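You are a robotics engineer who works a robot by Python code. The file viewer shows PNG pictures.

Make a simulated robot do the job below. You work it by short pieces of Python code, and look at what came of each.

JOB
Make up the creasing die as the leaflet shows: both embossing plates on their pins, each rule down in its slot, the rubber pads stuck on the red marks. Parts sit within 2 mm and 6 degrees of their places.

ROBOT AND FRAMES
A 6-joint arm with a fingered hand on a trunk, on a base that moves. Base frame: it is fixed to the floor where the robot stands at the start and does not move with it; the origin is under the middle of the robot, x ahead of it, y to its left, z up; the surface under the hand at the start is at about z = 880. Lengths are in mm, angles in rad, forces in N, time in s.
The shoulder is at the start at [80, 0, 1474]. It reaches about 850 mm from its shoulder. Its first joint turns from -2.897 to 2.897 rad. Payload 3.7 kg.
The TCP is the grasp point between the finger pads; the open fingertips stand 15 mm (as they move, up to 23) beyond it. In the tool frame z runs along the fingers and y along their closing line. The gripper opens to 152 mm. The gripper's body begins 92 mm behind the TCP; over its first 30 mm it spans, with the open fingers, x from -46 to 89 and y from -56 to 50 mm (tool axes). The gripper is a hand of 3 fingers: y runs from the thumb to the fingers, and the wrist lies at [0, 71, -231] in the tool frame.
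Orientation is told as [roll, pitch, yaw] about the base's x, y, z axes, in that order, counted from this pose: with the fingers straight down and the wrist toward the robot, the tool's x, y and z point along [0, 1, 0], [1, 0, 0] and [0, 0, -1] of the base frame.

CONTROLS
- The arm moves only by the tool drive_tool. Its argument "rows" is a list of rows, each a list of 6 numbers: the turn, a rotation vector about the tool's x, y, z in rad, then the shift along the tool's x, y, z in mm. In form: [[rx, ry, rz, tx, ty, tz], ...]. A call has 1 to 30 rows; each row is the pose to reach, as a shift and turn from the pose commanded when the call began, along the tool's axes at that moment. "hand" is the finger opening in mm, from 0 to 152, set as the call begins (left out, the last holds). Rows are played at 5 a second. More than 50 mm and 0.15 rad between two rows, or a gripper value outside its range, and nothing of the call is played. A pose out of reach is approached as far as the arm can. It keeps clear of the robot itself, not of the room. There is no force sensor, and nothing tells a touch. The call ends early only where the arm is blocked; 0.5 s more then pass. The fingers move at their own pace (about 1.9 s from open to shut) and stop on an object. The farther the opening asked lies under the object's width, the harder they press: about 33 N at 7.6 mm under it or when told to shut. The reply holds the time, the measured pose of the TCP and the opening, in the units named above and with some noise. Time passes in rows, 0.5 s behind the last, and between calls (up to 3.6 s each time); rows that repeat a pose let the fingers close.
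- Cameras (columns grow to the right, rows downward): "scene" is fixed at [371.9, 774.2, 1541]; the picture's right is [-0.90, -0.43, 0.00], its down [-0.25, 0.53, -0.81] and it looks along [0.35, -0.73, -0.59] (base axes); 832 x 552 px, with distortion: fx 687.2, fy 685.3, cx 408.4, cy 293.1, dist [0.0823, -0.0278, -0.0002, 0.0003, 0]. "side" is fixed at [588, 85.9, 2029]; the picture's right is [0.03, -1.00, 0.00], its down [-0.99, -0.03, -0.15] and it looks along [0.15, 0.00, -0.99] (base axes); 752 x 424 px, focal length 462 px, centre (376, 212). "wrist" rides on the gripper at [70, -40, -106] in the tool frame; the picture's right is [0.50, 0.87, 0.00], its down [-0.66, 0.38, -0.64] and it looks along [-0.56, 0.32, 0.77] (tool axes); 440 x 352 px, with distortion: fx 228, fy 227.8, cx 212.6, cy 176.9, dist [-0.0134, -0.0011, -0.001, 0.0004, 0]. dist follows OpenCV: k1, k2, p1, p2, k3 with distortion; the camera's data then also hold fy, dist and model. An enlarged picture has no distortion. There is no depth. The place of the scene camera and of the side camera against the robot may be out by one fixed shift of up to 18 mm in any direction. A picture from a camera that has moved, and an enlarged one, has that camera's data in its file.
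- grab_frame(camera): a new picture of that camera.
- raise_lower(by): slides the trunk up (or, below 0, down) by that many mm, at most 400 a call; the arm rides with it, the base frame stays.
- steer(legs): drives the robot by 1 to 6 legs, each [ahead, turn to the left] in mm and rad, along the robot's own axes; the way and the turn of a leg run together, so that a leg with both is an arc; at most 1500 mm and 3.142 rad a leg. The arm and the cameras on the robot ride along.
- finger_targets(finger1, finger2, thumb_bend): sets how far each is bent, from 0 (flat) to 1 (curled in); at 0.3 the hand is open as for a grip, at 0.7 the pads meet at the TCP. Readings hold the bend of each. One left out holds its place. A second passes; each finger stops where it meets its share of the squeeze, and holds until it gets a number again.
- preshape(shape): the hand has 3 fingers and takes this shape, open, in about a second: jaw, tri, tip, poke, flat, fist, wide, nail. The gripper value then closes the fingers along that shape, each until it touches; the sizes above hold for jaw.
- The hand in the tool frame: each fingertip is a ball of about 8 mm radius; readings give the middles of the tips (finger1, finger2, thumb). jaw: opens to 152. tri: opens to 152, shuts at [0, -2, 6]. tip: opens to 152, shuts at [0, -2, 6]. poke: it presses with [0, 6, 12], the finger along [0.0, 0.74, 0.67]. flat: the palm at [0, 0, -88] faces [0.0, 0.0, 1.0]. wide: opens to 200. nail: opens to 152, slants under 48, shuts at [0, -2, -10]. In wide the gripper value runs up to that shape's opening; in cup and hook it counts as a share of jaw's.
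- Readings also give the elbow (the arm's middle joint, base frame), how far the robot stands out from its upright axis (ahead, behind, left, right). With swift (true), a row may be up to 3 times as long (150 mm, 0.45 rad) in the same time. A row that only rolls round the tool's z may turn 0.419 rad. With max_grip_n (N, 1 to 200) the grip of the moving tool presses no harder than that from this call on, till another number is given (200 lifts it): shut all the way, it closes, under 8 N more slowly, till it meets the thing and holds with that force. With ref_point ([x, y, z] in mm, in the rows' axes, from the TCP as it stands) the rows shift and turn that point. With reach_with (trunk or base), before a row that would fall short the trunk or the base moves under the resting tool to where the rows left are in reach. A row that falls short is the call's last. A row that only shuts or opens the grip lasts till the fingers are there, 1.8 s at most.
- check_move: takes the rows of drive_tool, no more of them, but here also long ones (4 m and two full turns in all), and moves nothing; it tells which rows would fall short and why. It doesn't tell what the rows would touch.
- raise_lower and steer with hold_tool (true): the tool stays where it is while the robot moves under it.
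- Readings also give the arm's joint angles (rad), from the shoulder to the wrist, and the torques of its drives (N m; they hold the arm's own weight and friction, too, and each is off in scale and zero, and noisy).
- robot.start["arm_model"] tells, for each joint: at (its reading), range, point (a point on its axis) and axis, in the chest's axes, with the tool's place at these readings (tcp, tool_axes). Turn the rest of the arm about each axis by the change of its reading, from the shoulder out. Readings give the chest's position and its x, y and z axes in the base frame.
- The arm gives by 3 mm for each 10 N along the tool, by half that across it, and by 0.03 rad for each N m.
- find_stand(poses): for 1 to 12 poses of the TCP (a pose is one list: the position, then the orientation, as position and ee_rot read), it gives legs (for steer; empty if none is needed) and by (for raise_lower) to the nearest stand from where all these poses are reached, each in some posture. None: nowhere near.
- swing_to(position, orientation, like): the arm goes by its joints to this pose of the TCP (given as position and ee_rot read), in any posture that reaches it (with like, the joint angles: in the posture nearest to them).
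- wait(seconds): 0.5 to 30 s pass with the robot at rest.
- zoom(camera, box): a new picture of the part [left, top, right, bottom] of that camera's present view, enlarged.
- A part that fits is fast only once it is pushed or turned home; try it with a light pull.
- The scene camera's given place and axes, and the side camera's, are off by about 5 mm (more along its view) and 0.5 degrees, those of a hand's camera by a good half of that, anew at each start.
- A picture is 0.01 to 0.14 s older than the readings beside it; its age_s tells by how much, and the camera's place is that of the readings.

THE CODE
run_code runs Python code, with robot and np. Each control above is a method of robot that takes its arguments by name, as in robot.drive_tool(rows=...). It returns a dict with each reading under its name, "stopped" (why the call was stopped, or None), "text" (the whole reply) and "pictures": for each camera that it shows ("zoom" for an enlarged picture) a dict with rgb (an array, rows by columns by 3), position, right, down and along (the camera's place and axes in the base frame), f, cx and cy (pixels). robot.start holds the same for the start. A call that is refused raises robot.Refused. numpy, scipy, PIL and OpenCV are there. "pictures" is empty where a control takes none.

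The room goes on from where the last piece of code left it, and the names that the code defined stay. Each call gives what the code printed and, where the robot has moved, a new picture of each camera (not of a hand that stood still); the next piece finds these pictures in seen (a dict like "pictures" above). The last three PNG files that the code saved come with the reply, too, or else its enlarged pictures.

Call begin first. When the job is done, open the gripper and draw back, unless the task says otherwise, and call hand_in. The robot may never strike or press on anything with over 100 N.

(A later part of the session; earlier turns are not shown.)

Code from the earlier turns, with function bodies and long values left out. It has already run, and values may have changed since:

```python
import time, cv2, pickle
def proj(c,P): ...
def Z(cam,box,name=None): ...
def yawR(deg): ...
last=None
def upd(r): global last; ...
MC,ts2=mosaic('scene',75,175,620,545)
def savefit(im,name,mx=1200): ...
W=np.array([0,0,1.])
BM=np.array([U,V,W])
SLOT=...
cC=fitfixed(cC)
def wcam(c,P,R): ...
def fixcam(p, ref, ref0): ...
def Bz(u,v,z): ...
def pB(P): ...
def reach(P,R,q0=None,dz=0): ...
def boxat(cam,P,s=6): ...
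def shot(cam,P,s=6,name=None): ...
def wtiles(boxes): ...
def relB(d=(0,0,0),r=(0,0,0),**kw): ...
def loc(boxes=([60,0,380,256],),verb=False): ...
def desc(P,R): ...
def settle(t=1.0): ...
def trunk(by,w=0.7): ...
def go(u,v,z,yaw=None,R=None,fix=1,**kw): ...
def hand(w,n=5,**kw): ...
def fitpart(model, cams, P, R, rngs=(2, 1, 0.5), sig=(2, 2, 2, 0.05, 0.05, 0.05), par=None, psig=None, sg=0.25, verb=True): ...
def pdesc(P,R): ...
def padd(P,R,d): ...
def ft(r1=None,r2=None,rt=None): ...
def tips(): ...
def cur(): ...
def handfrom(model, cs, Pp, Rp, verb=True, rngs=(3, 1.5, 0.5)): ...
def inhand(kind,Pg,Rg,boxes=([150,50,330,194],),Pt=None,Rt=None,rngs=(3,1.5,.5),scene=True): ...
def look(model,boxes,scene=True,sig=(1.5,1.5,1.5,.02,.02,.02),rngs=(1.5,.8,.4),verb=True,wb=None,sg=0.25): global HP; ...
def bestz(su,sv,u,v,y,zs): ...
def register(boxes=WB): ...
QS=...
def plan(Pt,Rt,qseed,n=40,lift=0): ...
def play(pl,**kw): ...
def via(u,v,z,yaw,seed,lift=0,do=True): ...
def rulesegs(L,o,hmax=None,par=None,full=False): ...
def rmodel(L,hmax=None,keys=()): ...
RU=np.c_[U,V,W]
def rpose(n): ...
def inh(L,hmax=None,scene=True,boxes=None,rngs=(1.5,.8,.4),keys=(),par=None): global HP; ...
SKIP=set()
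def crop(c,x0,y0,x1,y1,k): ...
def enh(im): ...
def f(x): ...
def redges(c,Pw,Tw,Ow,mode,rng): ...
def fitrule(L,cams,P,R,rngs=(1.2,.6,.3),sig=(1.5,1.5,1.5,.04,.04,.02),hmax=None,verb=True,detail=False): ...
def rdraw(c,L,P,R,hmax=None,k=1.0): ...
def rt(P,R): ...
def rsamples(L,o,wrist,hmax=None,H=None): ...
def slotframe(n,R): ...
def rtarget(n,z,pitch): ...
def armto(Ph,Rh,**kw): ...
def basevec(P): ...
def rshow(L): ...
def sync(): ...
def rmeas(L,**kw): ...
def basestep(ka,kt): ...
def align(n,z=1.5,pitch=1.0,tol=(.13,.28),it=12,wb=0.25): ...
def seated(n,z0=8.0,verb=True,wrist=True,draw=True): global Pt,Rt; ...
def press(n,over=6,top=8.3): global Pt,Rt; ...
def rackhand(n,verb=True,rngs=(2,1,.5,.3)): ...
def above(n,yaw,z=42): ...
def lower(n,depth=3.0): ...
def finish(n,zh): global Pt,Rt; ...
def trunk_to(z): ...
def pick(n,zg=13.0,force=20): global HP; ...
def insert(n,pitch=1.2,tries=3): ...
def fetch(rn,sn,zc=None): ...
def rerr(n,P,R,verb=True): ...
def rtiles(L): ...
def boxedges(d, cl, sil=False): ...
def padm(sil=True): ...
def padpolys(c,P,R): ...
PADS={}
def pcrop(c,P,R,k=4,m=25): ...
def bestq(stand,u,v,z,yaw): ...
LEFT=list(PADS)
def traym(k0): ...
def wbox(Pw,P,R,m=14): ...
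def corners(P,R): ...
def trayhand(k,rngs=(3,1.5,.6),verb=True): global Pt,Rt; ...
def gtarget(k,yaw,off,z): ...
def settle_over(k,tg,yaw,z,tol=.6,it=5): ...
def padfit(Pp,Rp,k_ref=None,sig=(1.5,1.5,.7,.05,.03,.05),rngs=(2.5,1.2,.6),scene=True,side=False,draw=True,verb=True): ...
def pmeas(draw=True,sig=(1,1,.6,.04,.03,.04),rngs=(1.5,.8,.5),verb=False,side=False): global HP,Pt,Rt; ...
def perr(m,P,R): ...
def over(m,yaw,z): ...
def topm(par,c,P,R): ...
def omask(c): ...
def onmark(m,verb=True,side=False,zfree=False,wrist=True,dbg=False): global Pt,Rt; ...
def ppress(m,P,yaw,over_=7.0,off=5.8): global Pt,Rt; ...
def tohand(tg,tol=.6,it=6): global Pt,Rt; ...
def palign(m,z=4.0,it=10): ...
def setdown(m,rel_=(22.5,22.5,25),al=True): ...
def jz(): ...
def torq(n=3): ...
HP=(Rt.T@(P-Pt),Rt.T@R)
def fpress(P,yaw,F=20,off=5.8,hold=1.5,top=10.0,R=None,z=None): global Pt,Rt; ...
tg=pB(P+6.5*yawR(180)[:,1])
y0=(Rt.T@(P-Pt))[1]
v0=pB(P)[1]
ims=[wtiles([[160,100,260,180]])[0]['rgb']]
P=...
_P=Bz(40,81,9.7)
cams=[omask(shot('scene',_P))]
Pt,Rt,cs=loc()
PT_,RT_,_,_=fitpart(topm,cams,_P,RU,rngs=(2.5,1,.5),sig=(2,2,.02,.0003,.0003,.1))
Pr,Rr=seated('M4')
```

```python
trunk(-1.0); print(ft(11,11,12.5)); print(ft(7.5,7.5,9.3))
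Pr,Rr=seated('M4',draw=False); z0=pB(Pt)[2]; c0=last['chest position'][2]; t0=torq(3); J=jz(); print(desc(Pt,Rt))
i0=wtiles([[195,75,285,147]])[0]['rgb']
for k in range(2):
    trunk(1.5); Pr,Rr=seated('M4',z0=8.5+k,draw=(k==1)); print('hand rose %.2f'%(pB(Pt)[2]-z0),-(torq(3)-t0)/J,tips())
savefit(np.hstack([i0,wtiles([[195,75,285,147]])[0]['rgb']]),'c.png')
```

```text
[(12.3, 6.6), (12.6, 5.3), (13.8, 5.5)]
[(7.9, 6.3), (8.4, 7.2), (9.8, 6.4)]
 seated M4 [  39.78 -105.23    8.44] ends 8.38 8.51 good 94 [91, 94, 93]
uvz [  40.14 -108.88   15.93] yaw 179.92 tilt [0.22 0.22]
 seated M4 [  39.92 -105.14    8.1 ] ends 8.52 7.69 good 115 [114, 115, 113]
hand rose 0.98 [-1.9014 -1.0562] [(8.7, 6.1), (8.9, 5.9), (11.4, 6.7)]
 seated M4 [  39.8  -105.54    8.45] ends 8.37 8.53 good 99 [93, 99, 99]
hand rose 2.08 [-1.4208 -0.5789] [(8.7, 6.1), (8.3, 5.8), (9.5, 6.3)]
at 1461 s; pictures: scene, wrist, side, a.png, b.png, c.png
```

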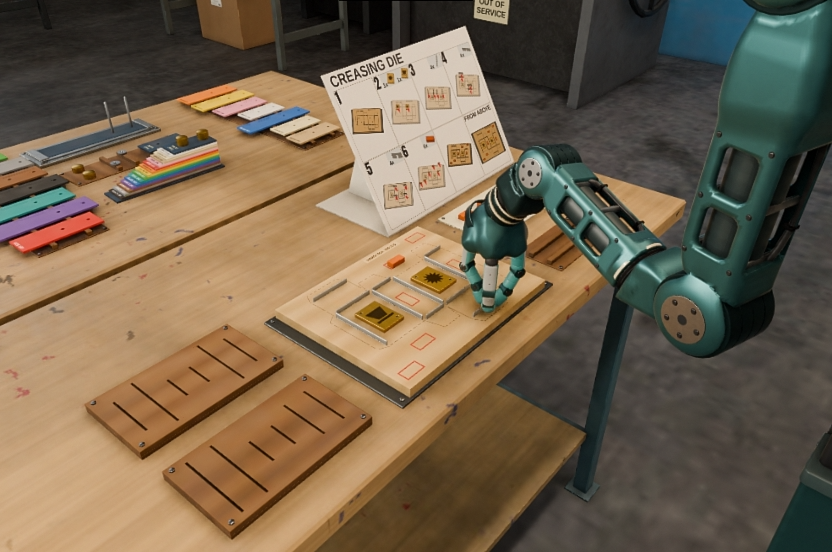

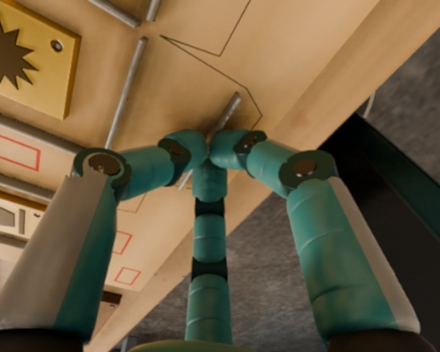

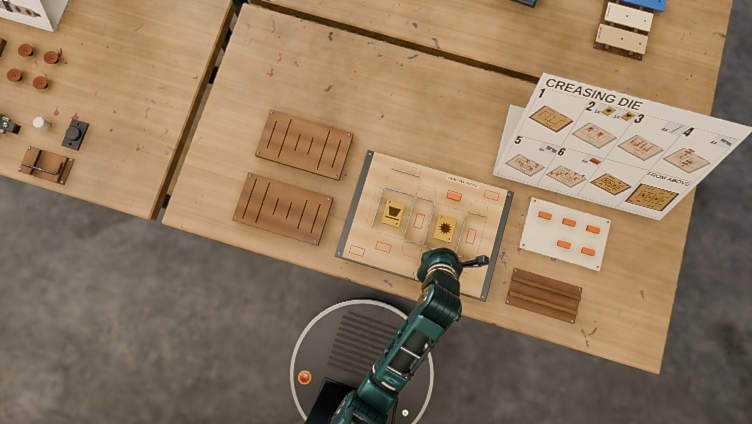

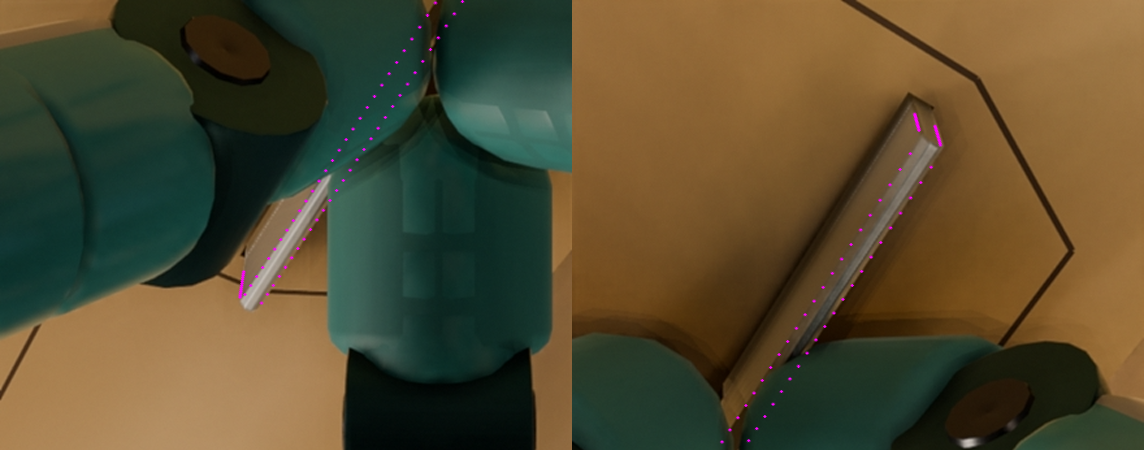

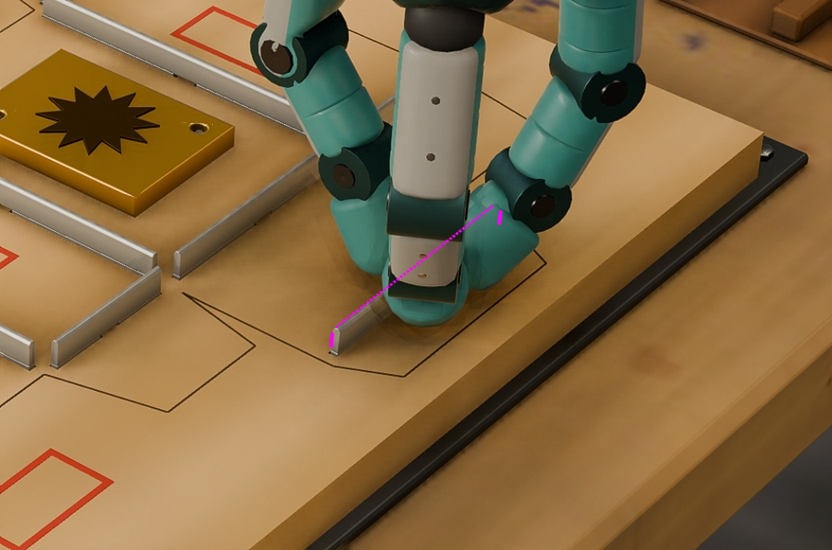

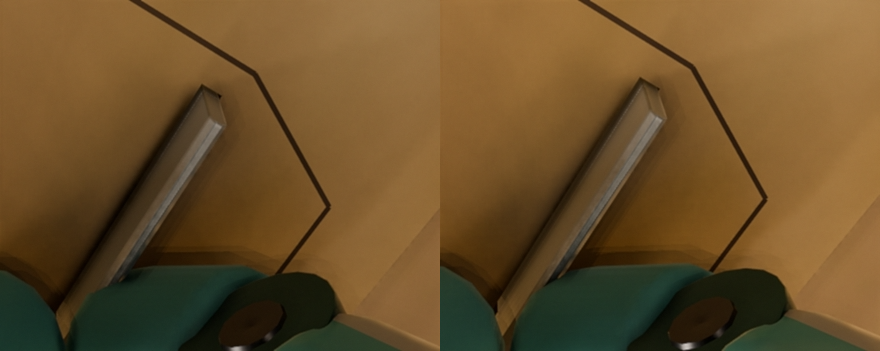

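```python
PE=Bz(40-36,-105,7); BOXE=boxat('scene',PE,6)
def snap():
    c=fixcam(Z('scene',BOXE),cC,MC); x,y=proj(c,PE)[0]; g=c['rgb'].astype(np.float32); g=g[...,2]
    return g,(int(round(x)),int(round(y)))
def shift(a,b):
    (g0,(x,y)),(g1,_)=a,b; T=g0[y-10:y+6,x-6:x+16]; best_=None
    from scipy.optimize import least_squares
    from scipy.ndimage import map_coordinates,gaussian_filter
    g0=gaussian_filter(g0,.8); g1=gaussian_filter(g1,.8); yy,xx=np.mgrid[y-10:y+6,x-6:x+16]; T=g0[yy,xx]
    f=lambda p:(map_coordinates(g1,[yy+p[1],xx+p[0]],order=3)*p[2]+p[3]-T).ravel()
    return np.round(least_squares(f,[0,0,1,0],diff_step=None).x[:2]/4.6,2)
print(ft(16,16,17.5)); trunk(-2.0); Pr,Rr=seated('M4',draw=False); print(desc(Pt,Rt),Rt.T@(Pr-Pt))
def play_test():
    s0=snap()
    t=ft(8.5,8.5,None); s1=snap(); print(' pair pushes',t,shift(s0,s1))
    t=ft(16,16,None); s2=snap(); print(' free',shift(s0,s2))
    t=ft(None,None,11.0); s3=snap(); print(' thumb pushes',t,shift(s0,s3))
    t=ft(None,None,17.5); s4=snap(); print(' free',shift(s0,s4))
    x,y=s0[1]; savefit(cv2.resize(np.hstack([s[0][y-20:y+30,x-15:x+25] for s in (s0,s1,s2,s3,s4)]).astype(np.uint8),None,fx=6,fy=6,interpolation=cv2.INTER_CUBIC)[...,None].repeat(3,2),'a.png')
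play_test()
```

```text
[(17.4, 5.9), (17.3, 6.2), (17.8, 6.4)]
 seated M4 [  39.94 -105.66    8.08] ends 8.52 7.64 good 156 [155, 156, 156]
uvz [  40.19 -108.74   16.1 ] yaw 179.92 tilt [0.19 0.12] [-0.2815 -3.058   8.0231]
 pair pushes [(10.1, 6.2), (9.8, 6.1), (17.8, 6.4)] [-0.14 -0.23]
 free [0. 0.]
 thumb pushes [(17.8, 5.0), (17.8, 5.4), (12.0, 5.8)] [-0. -0.]
 free [-0.01 -0.  ]
at 1471 s; pictures: scene, wrist, side, a.png
```

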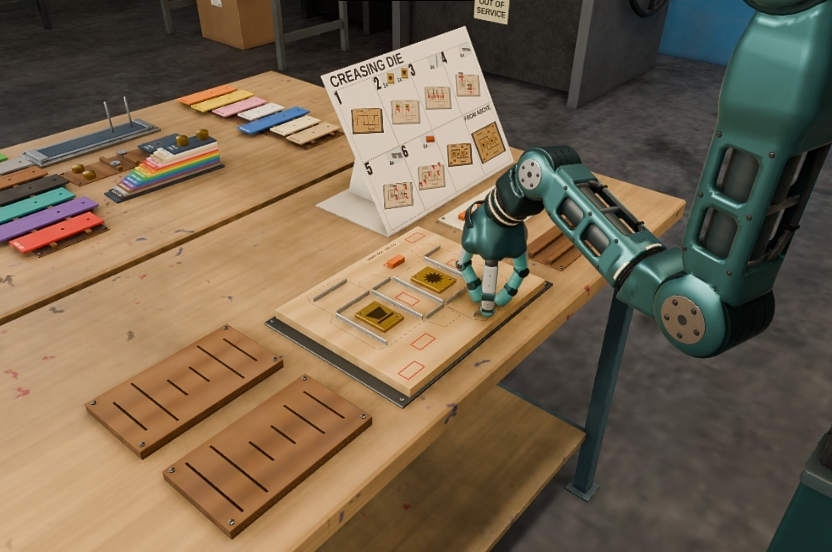

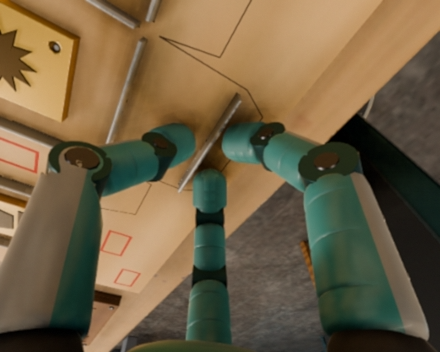

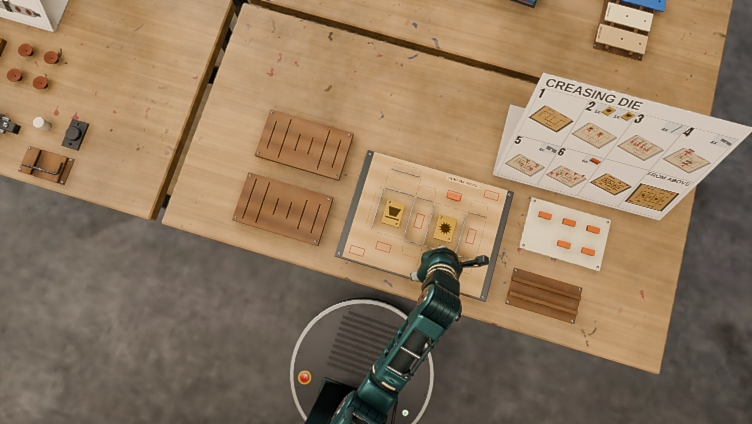

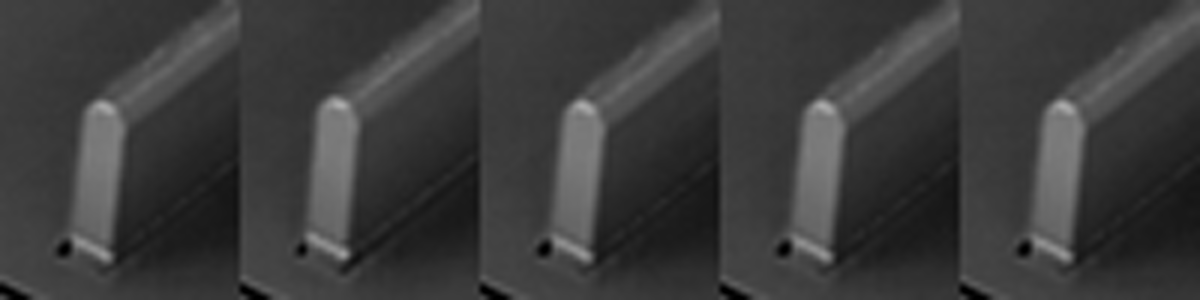

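```python
def gpress(tgt,yaw,off,top,F=18,hold=.5,zs=45):
    # tgt (u,v) of the point to press, off (du,dv) of the TCP from it
    global Pt,Rt
    tg=np.array([tgt[0]+off[0],tgt[1]+off[1],top+20]); P0,R0_=cur(); Rg=yawR(yaw)
    q,ok,m=reach(Bz(*tg),Rg); assert ok and m>.03,(q,m)
    if pB(P0)[2]<zs-4: relB((0,0,zs-pB(P0)[2]),step=12); settle(.4)
    go(tg[0],tg[1],zs,yaw,fix=0); assert tohand(tg,.8,8)
    zc=pB(Pt)[2]; t0=torq(2); J=jz(); d=zc-(top+15.3)+F*.55; tot=0
    for i in range(4):
        r=relB((0,0,-d),step=3); tot+=d; settle(.5); Fm=float(np.mean(-(torq(2)-t0)/J)); Pt,Rt,cs=loc(); over_=tot-(zc-pB(Pt)[2])
        if Fm>F*.85 or over_>18 or r.get('stopped'): break
        d=min((F-Fm)/1.25,6,19-over_)
    print('  press',tgt,'over %.1f F %.1f'%(over_,Fm),desc(Pt,Rt),r.get('stopped'))
    settle(hold); relB((0,0,tot+6),step=6); settle(.6); return Fm
relB((0,0,30),step=10); settle(.5); hand(0,n=8,max_grip_n=7); go(40,-60,48,180,fix=0); trunk_to(1465)
for k,(u,v,ax,L) in SLOT.items():
    y=-120 if ax=='u' else -150; print(k,reach(Bz(u,v,24),yawR(y),QS[-90])[2],end=' ')
print()
gpress((-90,0),-120,(0,0),7.0); gpress((40,0),-120,(0,0),7.0); _=shot('scene',Bz(-25,0,5),s=4,name='a.png')
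```

```text
L1 0.25 L2 0.47 L3 0.61 L4 0.69 M1 0.82 M2 0.69 M3 0.36 M4 0.29 S1 0.61 S2 0.45 S3 0.54 S4 0.28 
  press (-90, 0) over 9.3 F 17.8 uvz [-89.78  -0.3   21.72] yaw -120.18 tilt [-0.1   0.51] None
Traceback (most recent call last):
  File "code138", line 19, in <module>
    gpress((-90,0),-120,(0,0),7.0); gpress((40,0),-120,(0,0),7.0); _=shot('scene',Bz(-25,0,5),s=4,name='a.png')
                                    ~~~~~~^^^^^^^^^^^^^^^^^^^^^^^
  File "code138", line 6, in gpress
    if pB(P0)[2]<zs-4: relB((0,0,zs-pB(P0)[2]),step=12); settle(.4)
                                                         ~~~~~~^^^^
  File "code39", line 1, in settle
    def settle(t=1.0): return upd(robot.wait(seconds=t))
                                  ~~~~~~~~~~^^^^^^^^^^^
Refused: 0.4 is not a number from 0.5 to 30
at 1501 s; pictures: scene, wrist, side, 2821_zoom.png, 2824_zoom.png, 2831_zoom.png
```

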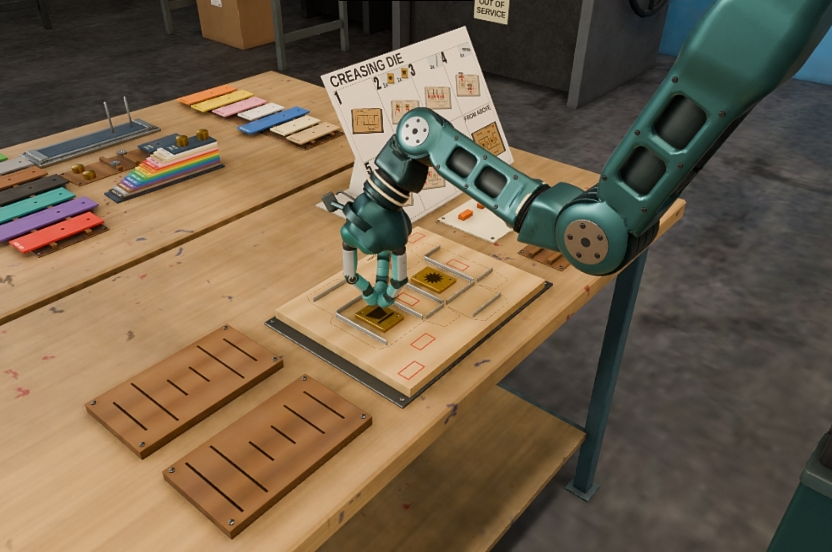

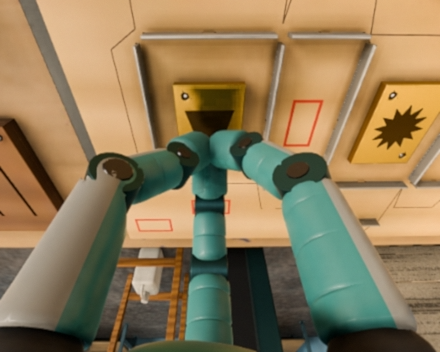

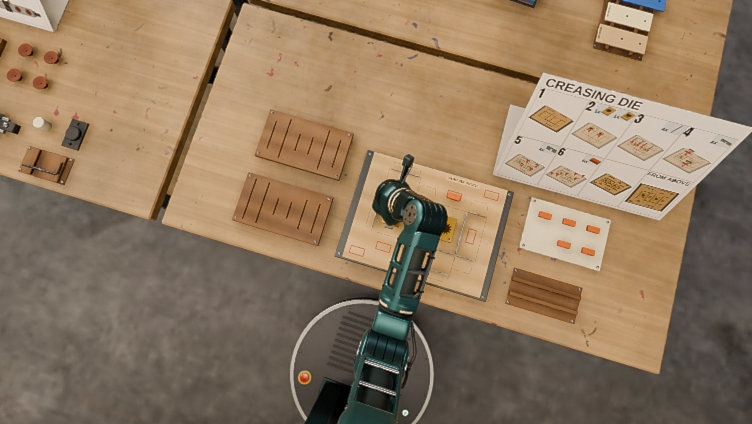

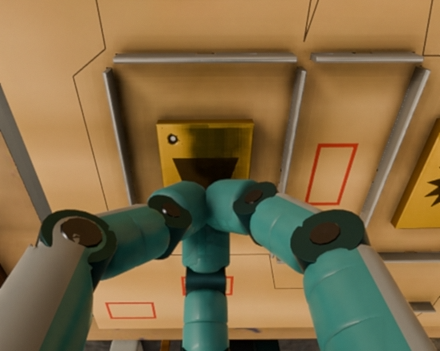

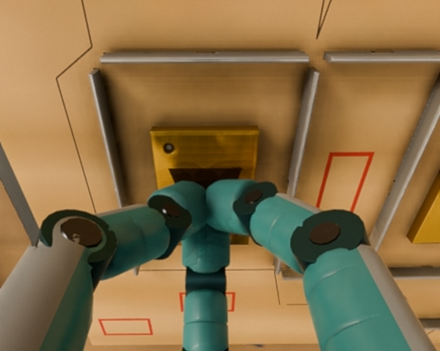

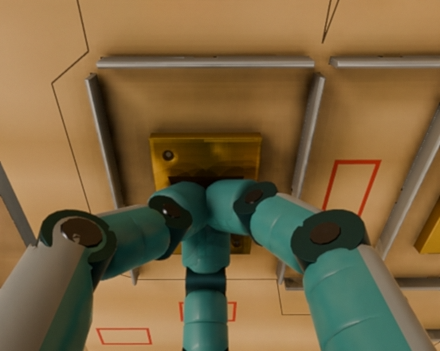

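```python
def settle(t=1.0): return upd(robot.wait(seconds=max(.5,t)))
gpress((40,0),-120,(0,0),7.0)
for k in ('L1','L2','L3','L4'):
    u,v,ax,L=SLOT[k]; gpress((u,v),-150,(5.75,0),8.35)
_=shot('scene',Bz(-25,0,5),s=4,name='a.png')
```

```text
press (40, 0) over 9.4 F 16.0 uvz [38.97 -0.35 21.85] yaw -120.20 tilt [-0.17  0.47] None
  press (-130, 0) over 9.7 F 15.5 uvz [-124.94    1.49   23.49] yaw -150.07 tilt [-0.48  0.79] None
  press (-50, 0) over 12.8 F 19.9 uvz [-44.14   0.56  23.04] yaw -150.03 tilt [-0.49  0.81] None
  press (0, 0) over 9.5 F 16.9 uvz [ 5.22 -0.02 23.26] yaw -150.10 tilt [-0.12  0.44] None
  press (80, 0) over 12.2 F 19.2 uvz [86.83  0.43 23.24] yaw -150.10 tilt [0.11 0.78] None
at 1608 s; pictures: scene, wrist, side, a.png
```

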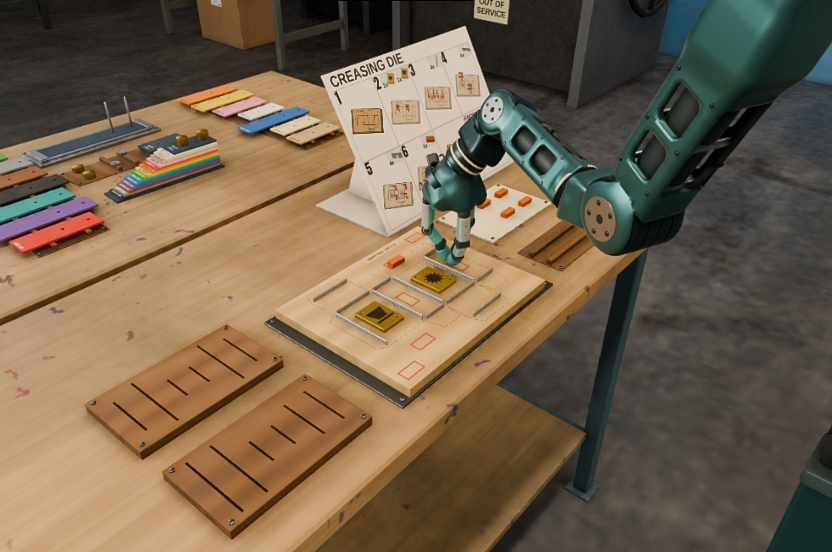

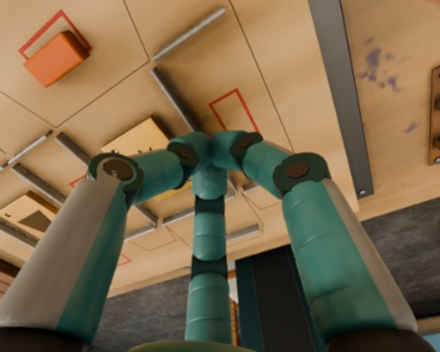

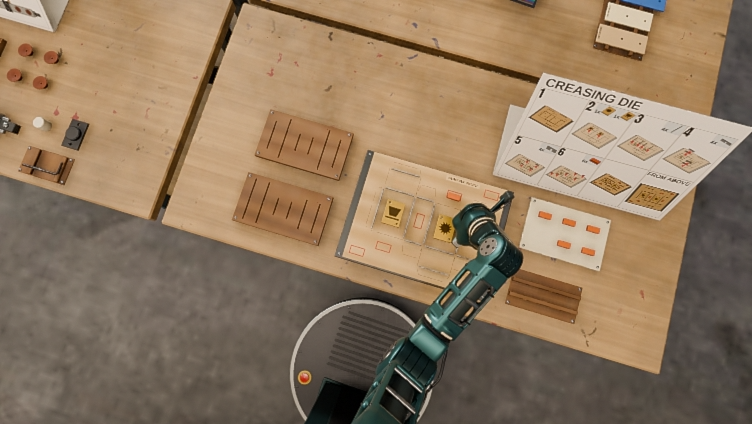

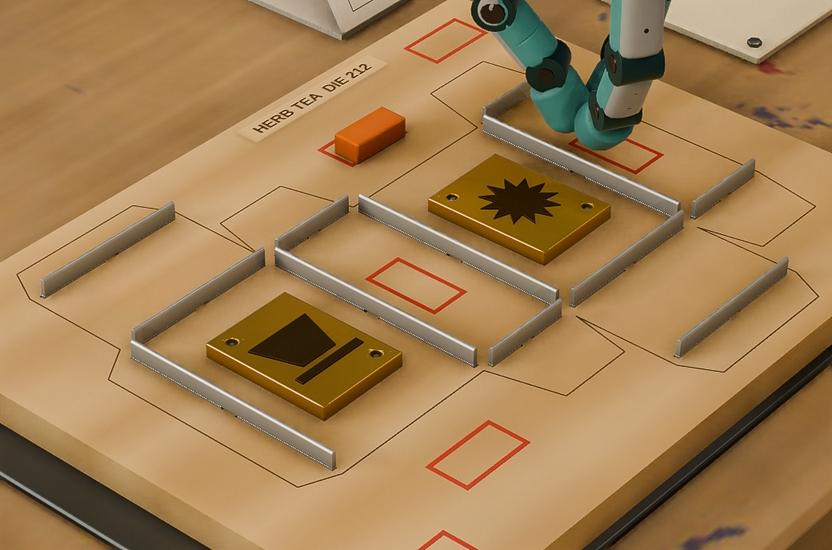

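```python
for k in ('M3','M4','M2','M1','S1','S2','S4','S3'):
    u,v,ax,L=SLOT[k]; gpress((u,v),-120,(0,-5.75),8.35)
_=shot('scene',Bz(-25,0,5),s=4,name='a.png')
```

```text
press (40, -55) over 9.4 F 15.8 uvz [ 39.54 -60.23  23.16] yaw -120.04 tilt [-0.28  0.61] None
  press (40, -105) over 9.5 F 18.3 uvz [  39.77 -110.59   23.21] yaw -120.04 tilt [0.07 0.86] None
  press (-90, 55) over 9.3 F 16.3 uvz [-90.11  49.77  23.01] yaw -120.02 tilt [-0.09  0.86] None
  press (-90, 105) over 13.1 F 19.3 uvz [-90.92  99.84  22.78] yaw -120.29 tilt [-0.23  0.5 ] None
  press (-25, 55) over 14.1 F 20.0 uvz [-25.48  50.15  22.83] yaw -119.90 tilt [-0.29  1.24] None
  press (-25, -55) over 9.2 F 15.5 uvz [-25.5  -59.52  22.95] yaw -119.90 tilt [-0.17  0.47] None
  press (105, -55) over 9.3 F 16.7 uvz [103.82 -59.59  23.05] yaw -120.38 tilt [0.22 0.93] None
  press (105, 55) over 12.8 F 16.6 uvz [105.92  52.36  23.01] yaw -119.94 tilt [-0.12  0.68] None
at 1723 s; pictures: scene, wrist, side, a.png
```

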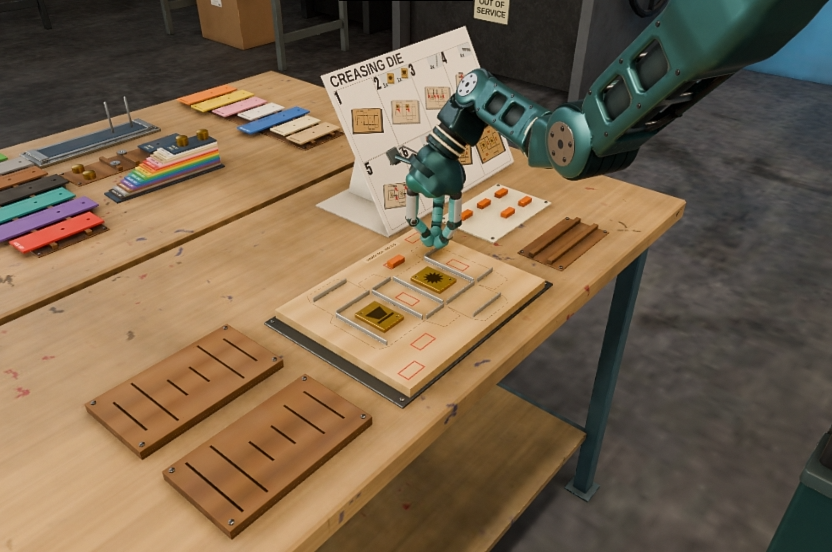

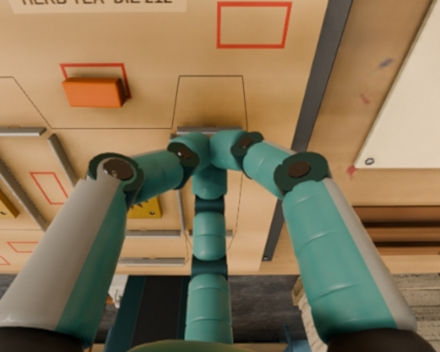

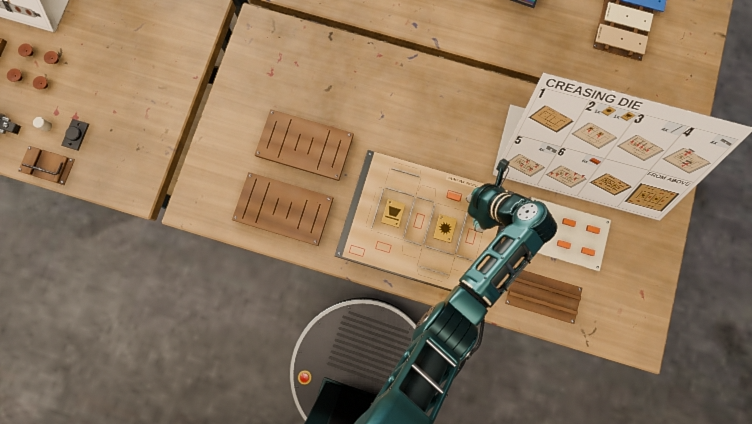

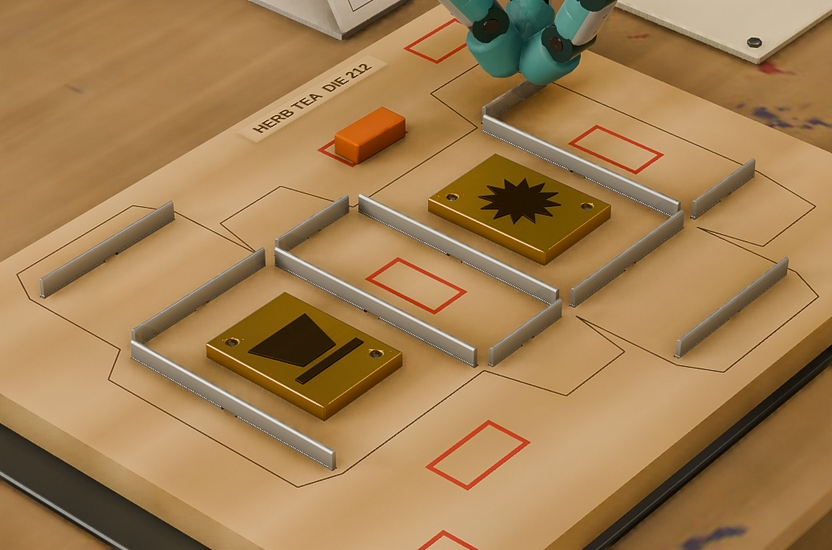

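```python
def grip_u(P,R,zb=0.0,locf=None,tol=.6):
    # pad pose P,R known; hand about 30 above; pair and thumb across the pad
    global HP,Pt,Rt
    print(ft(16.5,16.5,19.5)); print(ft(14,14,17.5)); HP=(Rt.T@(P-Pt),Rt.T@R)
relB((0,0,12)); go(90,70,50,180,fix=0,hand=32); 
tg=pB(PT_+5.8*yawR(178.5)[:,1]); go(tg[0],tg[1],40,178.5,fix=0); tg[2]=30; print(tohand(tg,.6,8)); trunk(16.0-pB(Pt)[2]); Pt,Rt,cs=loc(); print(desc(Pt,Rt),Rt.T@(PT_-Pt),last['joint angles'])
grip_u(PT_,RT_); trunk(5); P,R=pmeas(sig=(1,1,1.,.06,.03,.04),verb=True); perr('T',P,R)
```

```text
True
uvz [39.31 74.76 15.87] yaw 178.33 tilt [-0.02 -0.18] [ 0.1433 -5.5749  6.5043] [0.14, 0.401, 0.0, 1.285, 0.108, -0.998, 2.974]
[(18.6, 6.3), (17.0, 6.6), (21.6, 5.8)]
[(15.7, 6.8), (16.2, 6.4), (18.4, 6.8)]
 fit n [39, 20] med 0.44 sd [0.03 0.04 0.03] [0.26 0.36 0.14] par []
 pad uvz [39.68 80.39 13.61] rot(u,v,z) [ 0.17  1.37 -1.5 ] in tool [ 0.23 -5.75  7.11]
  T err uv -0.55 -4.58 bottom z 3.92 yaw -1.50 | hand z 20.74
at 1744 s; pictures: scene, wrist, side, a.png, b.png
```

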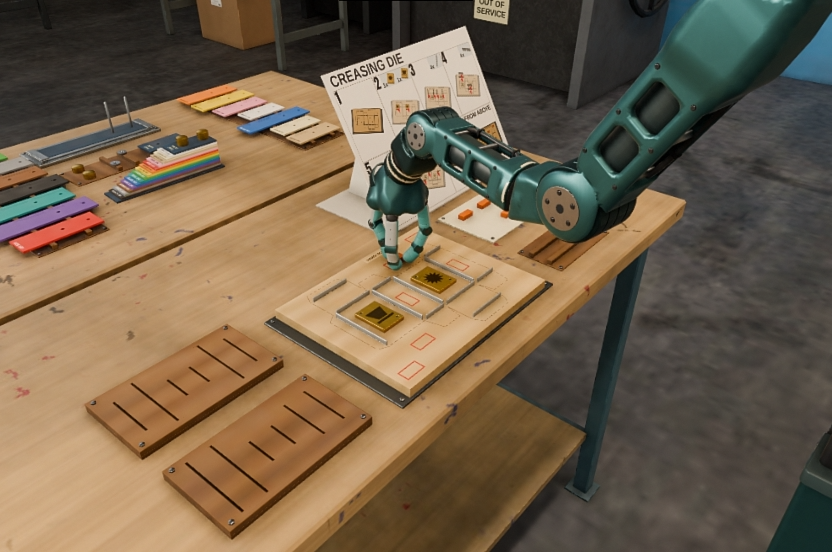

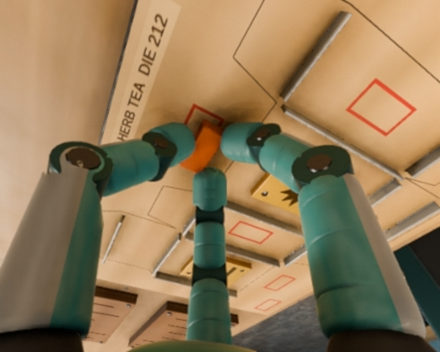

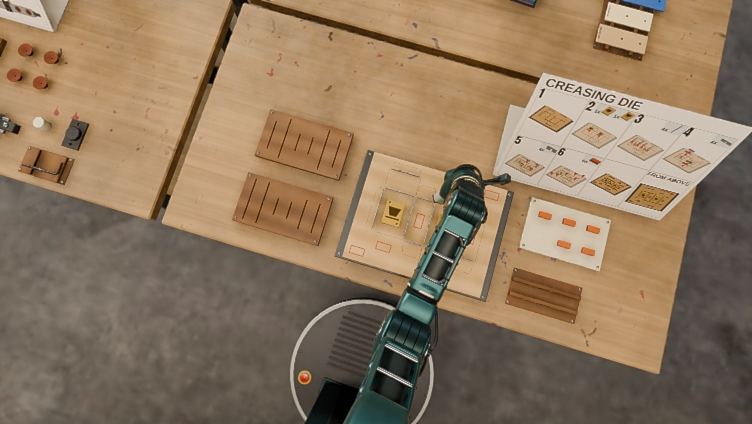

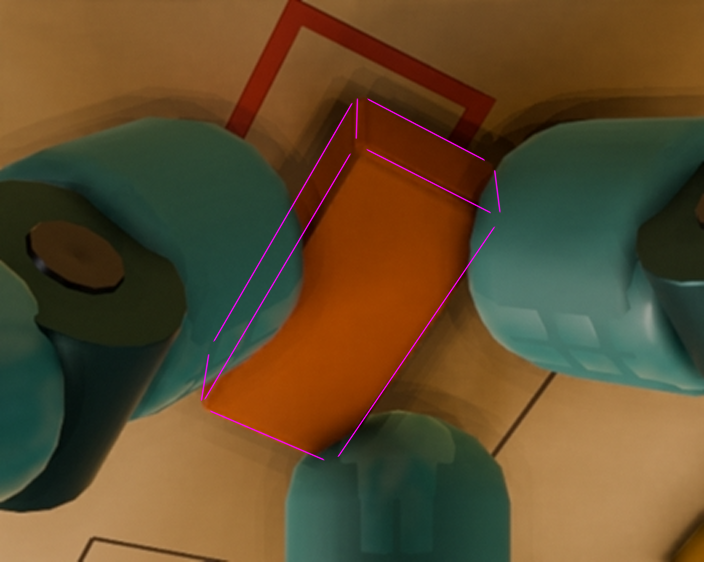

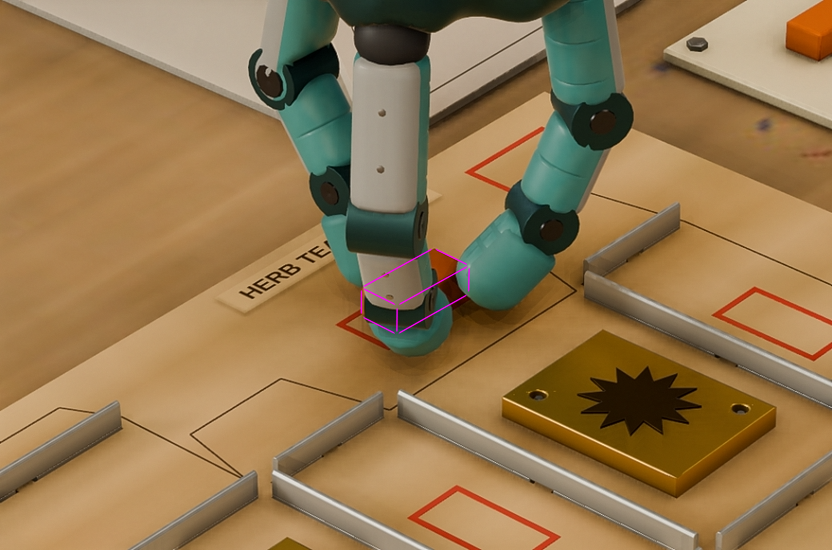

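```python
def palign(m,z=4.0,it=10,bias=.5):
    for i in range(it):
        P,R=pmeas(); e,a=perr(m,P,R); e[:2]-=bias*(BM@Rt[:,1])[:2]
        if np.hypot(*e[:2])<(.45 if i<3 else .6 if i<6 else .8) and abs(a)<1.2 and 2<e[2]<z+2.5: return True
        if i==it-1: break
        dz=z-e[2]; r=np.radians(-a) if abs(a)>.7 else 0
        relB((-e[0],-e[1],dz if abs(dz)>1 else 0),(0,0,r),step=6); settle(.9)
    return False
P,R=setdown('T'); e,a=perr('T',P,R); assert np.hypot(*e[:2])<1.0 and abs(a)<3
fpress(P,180,F=18); hand(32,n=4); P,R=onmark('T')
```

```text
pad uvz [39.72 80.23 13.65] rot(u,v,z) [ 1.32  1.83 -1.72] in tool [ 0.27 -5.6   7.07]
  T err uv -0.59 -4.54 bottom z 3.96 yaw -1.72 | hand z 20.74
 pad uvz [40.56 84.01 13.38] rot(u,v,z) [ 0.51  1.23 -0.01] in tool [ 0.19 -5.69  7.18]
  T err uv 0.35 -0.90 bottom z 3.69 yaw -0.01 | hand z 20.58
 pad uvz [40.65 85.42 13.37] rot(u,v,z) [ 0.21  1.33 -0.  ] in tool [ 0.21 -5.74  7.16]
  T err uv 0.43 0.46 bottom z 3.67 yaw -0.00 | hand z 20.55
 pad uvz [40.28 83.7  13.32] rot(u,v,z) [0.57 1.25 0.  ] in tool [ 0.2  -5.67  7.16]
  T err uv 0.06 -1.21 bottom z 3.62 yaw 0.00 | hand z 20.50
 pad uvz [39.39 84.84 14.09] rot(u,v,z) [ 0.44  1.53 -0.02] in tool [ 0.23 -5.68  7.17]
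  T err uv -0.87 -0.08 bottom z 4.39 yaw -0.02 | hand z 21.28
 pad uvz [40.82 84.87 14.  ] rot(u,v,z) [0.03 1.39 0.08] in tool [ 0.21 -5.74  7.16]
  T err uv 0.59 -0.13 bottom z 4.30 yaw 0.08 | hand z 21.17
 pad uvz [39.3  83.53 13.92] rot(u,v,z) [0.38 1.43 0.06] in tool [ 0.23 -5.69  7.13]
  T err uv -0.94 -1.41 bottom z 4.22 yaw 0.06 | hand z 21.07
 pad uvz [40.08 84.3  14.78] rot(u,v,z) [-0.15  1.36  0.14] in tool [ 0.2  -5.74  7.17]
  T err uv -0.15 -0.73 bottom z 5.09 yaw 0.14 | hand z 21.98
  T err uv -0.15 -0.73 bottom z 5.09 yaw 0.14 | hand z 21.98
 pad uvz [39.74 84.    9.57] rot(u,v,z) [ 0.3  -0.21  0.11] in tool [-0.09 -5.55  6.98]
  T err uv -0.22 -0.94 bottom z -0.13 yaw 0.11 | hand z 16.57
[(23.1, 6.4), (22.9, 6.3), (26.6, 7.0)]
 fit n [54, 17] med 0.38 sd [0.01 0.02 0.02] [0.02 0.02 0.09] par []
 pad uvz [40.09 84.38  9.38] rot(u,v,z) [-0. -0. -1.]
  T err uv 0.09 -0.62 bottom z -0.32 yaw -1.00 | hand z 31.49
  T err uv 0.09 -0.62 bottom z -0.32 yaw -1.00 | hand z 31.49
  press over 9.8 F 12.5 uvz [40.11 90.52 24.31] yaw 179.81 tilt [-0.1   0.11] None
  press over 14.0 F 17.9 uvz [40.14 90.47 24.14] yaw 179.79 tilt [-0.13  0.33] None
 fit n [45, 26] med 0.27 sd [0.02 0.02 0.02] [0.02 0.02 0.12] par []
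 pad uvz [40.12 84.69  9.44] rot(u,v,z) [ 0.   -0.   -0.34]
  T err uv 0.12 -0.31 bottom z -0.26 yaw -0.34 | hand z 31.95
at 1775 s; pictures: scene, wrist, side, a.png, b.png
```

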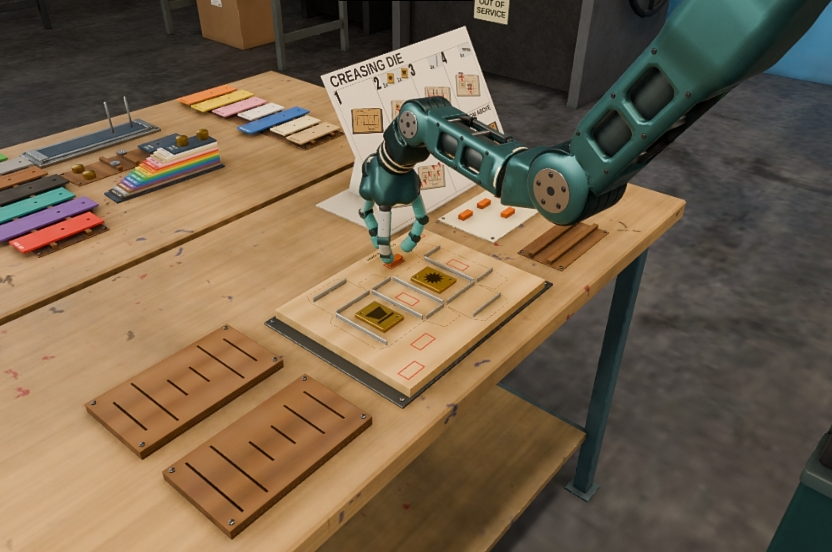

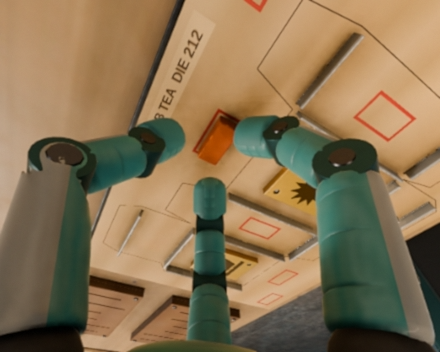

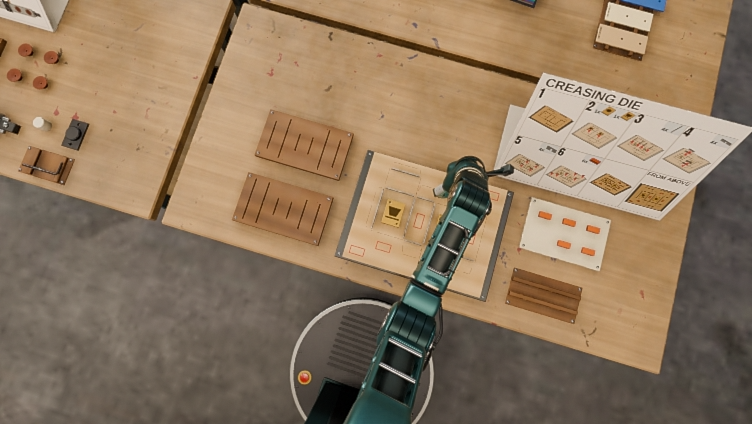

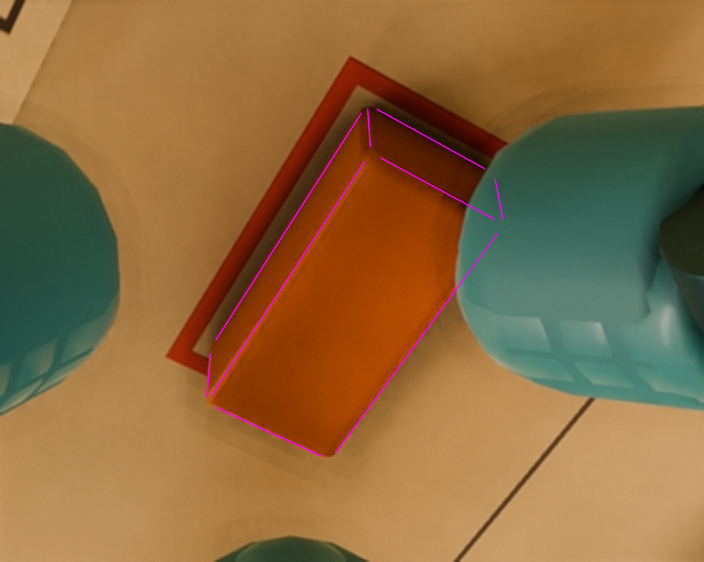

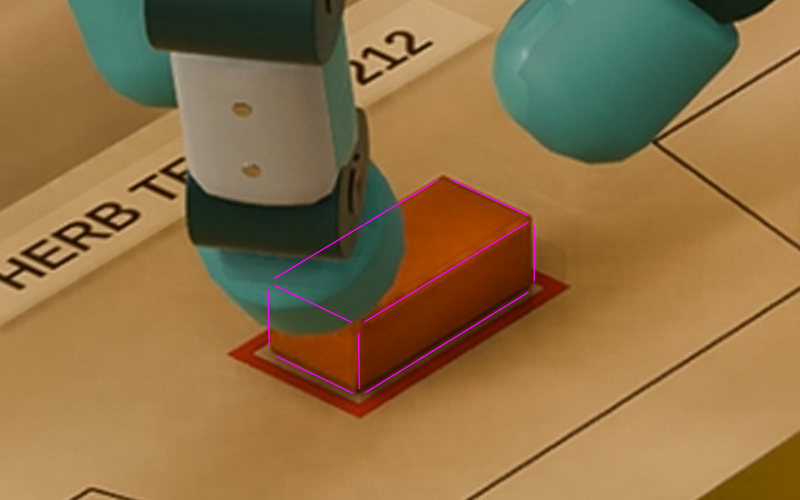

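```python
def pickpad(k,yaw=180):
    global HP,Pt,Rt
    tg=gtarget(k,yaw,-5.8,2.0)
    go(tg[0],tg[1],45,yaw,fix=0,hand=34); go(tg[0],tg[1],22,yaw); trayhand(k)
    assert settle_over(k,tg,yaw,15,it=8)
    trunk(4.0-pB(Pt)[2]); trayhand(k,verb=False); trunk(min(-1.0,1.9-pB(Pt)[2])); trayhand(k,verb=False)
    P,R=PADS[k]; print(Rt.T@(P-Pt)); assert abs((Rt.T@(P-Pt))[1]+5.8)<1.1 and pB(Pt)[2]<2.6
    grip_u(P,R); z0=pB(Pt)[2]; LEFT.remove(k); trunk(6); Pt=Pt+6*W
    P,R=padfit(Pt+Rt@HP[0],Rt@HP[1],sig=(1,1,1.5,.06,.03,.04)); HP=(Rt.T@(P-Pt),Rt.T@R); assert HP[0][2]<8.2
relB((0,0,18),step=10); go(150,80,50,180,fix=0); trunk_to(1370); pickpad('b1')
```

```text
fit n [66, 185] med 0.57 sd [0.01 0.02 0.04] [0.1  0.07 0.03] par []
  hand uvz [268.99  98.31  22.11] yaw 179.83 tilt [-0.24 -0.43] cur [268.12  98.99  22.05]
  hand uvz [265.74  96.78  14.63] yaw 179.85 tilt [-0.6  -0.18] cur [264.4   96.58  13.57]
  hand uvz [266.96  97.47  14.72] yaw -179.85 tilt [ 0.38 -0.01] cur [265.74  97.08  14.08]
  hand uvz [266.72  96.99   4.21] yaw -179.79 tilt [0.61 0.14] cur [265.78  97.19   4.1 ]
  hand uvz [266.93  97.13   2.08] yaw -179.79 tilt [0.55 0.11] cur [266.44  96.87   1.36]
[ 0.2474 -6.0017  6.4993]
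[(18.4, 7.3), (18.3, 6.2), (20.8, 6.2)]
[(16.0, 5.3), (15.6, 6.0), (18.0, 7.6)]
 fit n [37, 21] med 1.71 sd [0.03 0.03 0.03] [0.18 0.29 0.16] par []
 pad uvz [267.76 103.3    2.68] rot(u,v,z) [-6.15 -3.64  3.85] in tool [ 0.8  -6.16  5.43]
at 1798 s; pictures: scene, wrist, side, a.png, b.png
```

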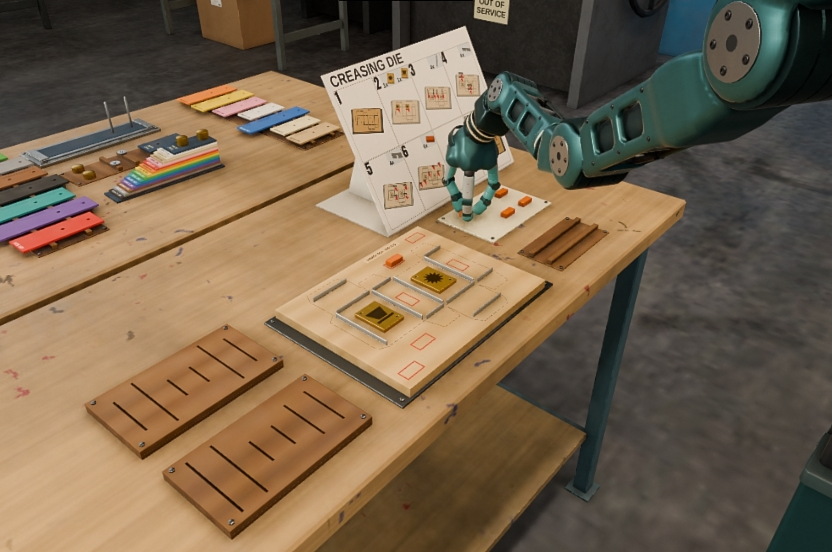

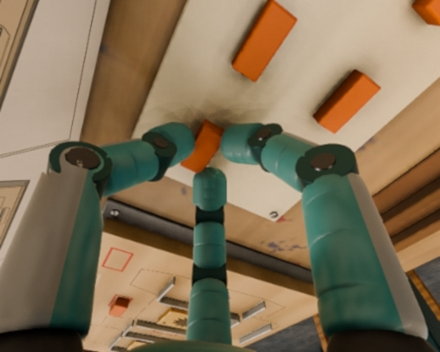

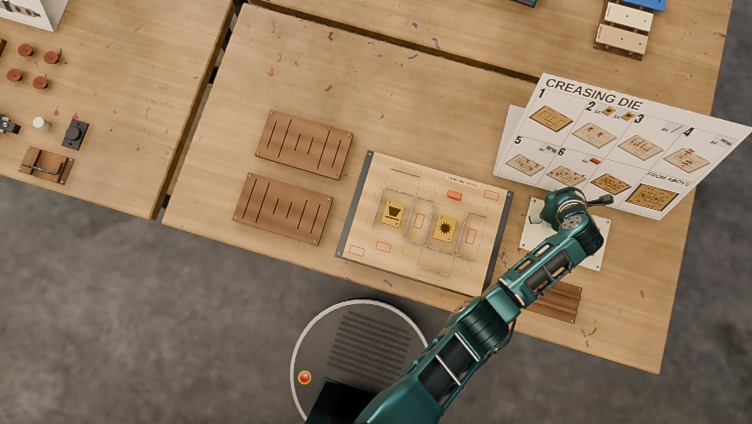

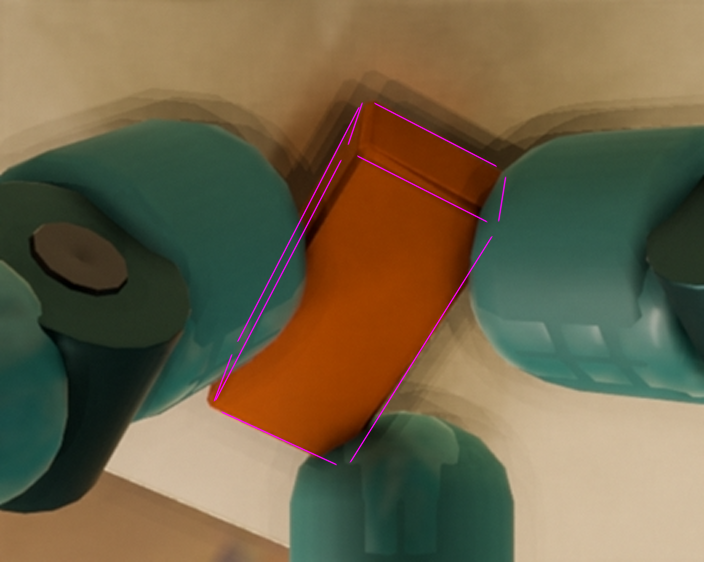

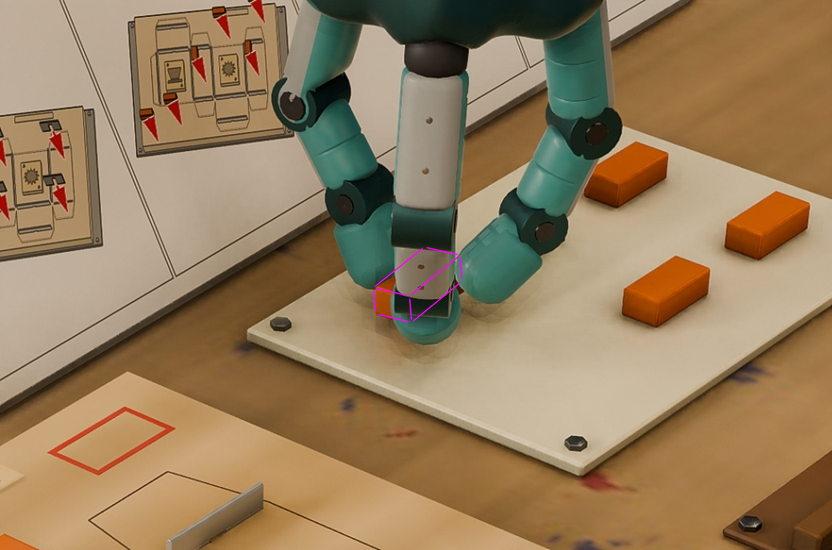

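```python
HP0=(np.array([0.2,-5.75,6.7]),yawR(180).T@RU)
HP=HP0
relB((0,0,37),step=10); settle(.5); go(150,90,45,180,fix=0); trunk_to(1440); SKIP.add('TR')
go(*over('TR',180,30),180); P,R=pmeas(verb=True); perr('TR',P,R)
```

```text
fit n [38, 19] med 0.6 sd [0.03 0.04 0.03] [0.22 0.31 0.17] par []
 pad uvz [128.25 112.1   23.92] rot(u,v,z) [-2.81  0.14 -0.4 ] in tool [ 0.54 -5.65  6.83]
  TR err uv 1.07 -0.47 bottom z 14.23 yaw -0.40 | hand z 30.75
at 1807 s; pictures: scene, wrist, side, a.png, b.png
```

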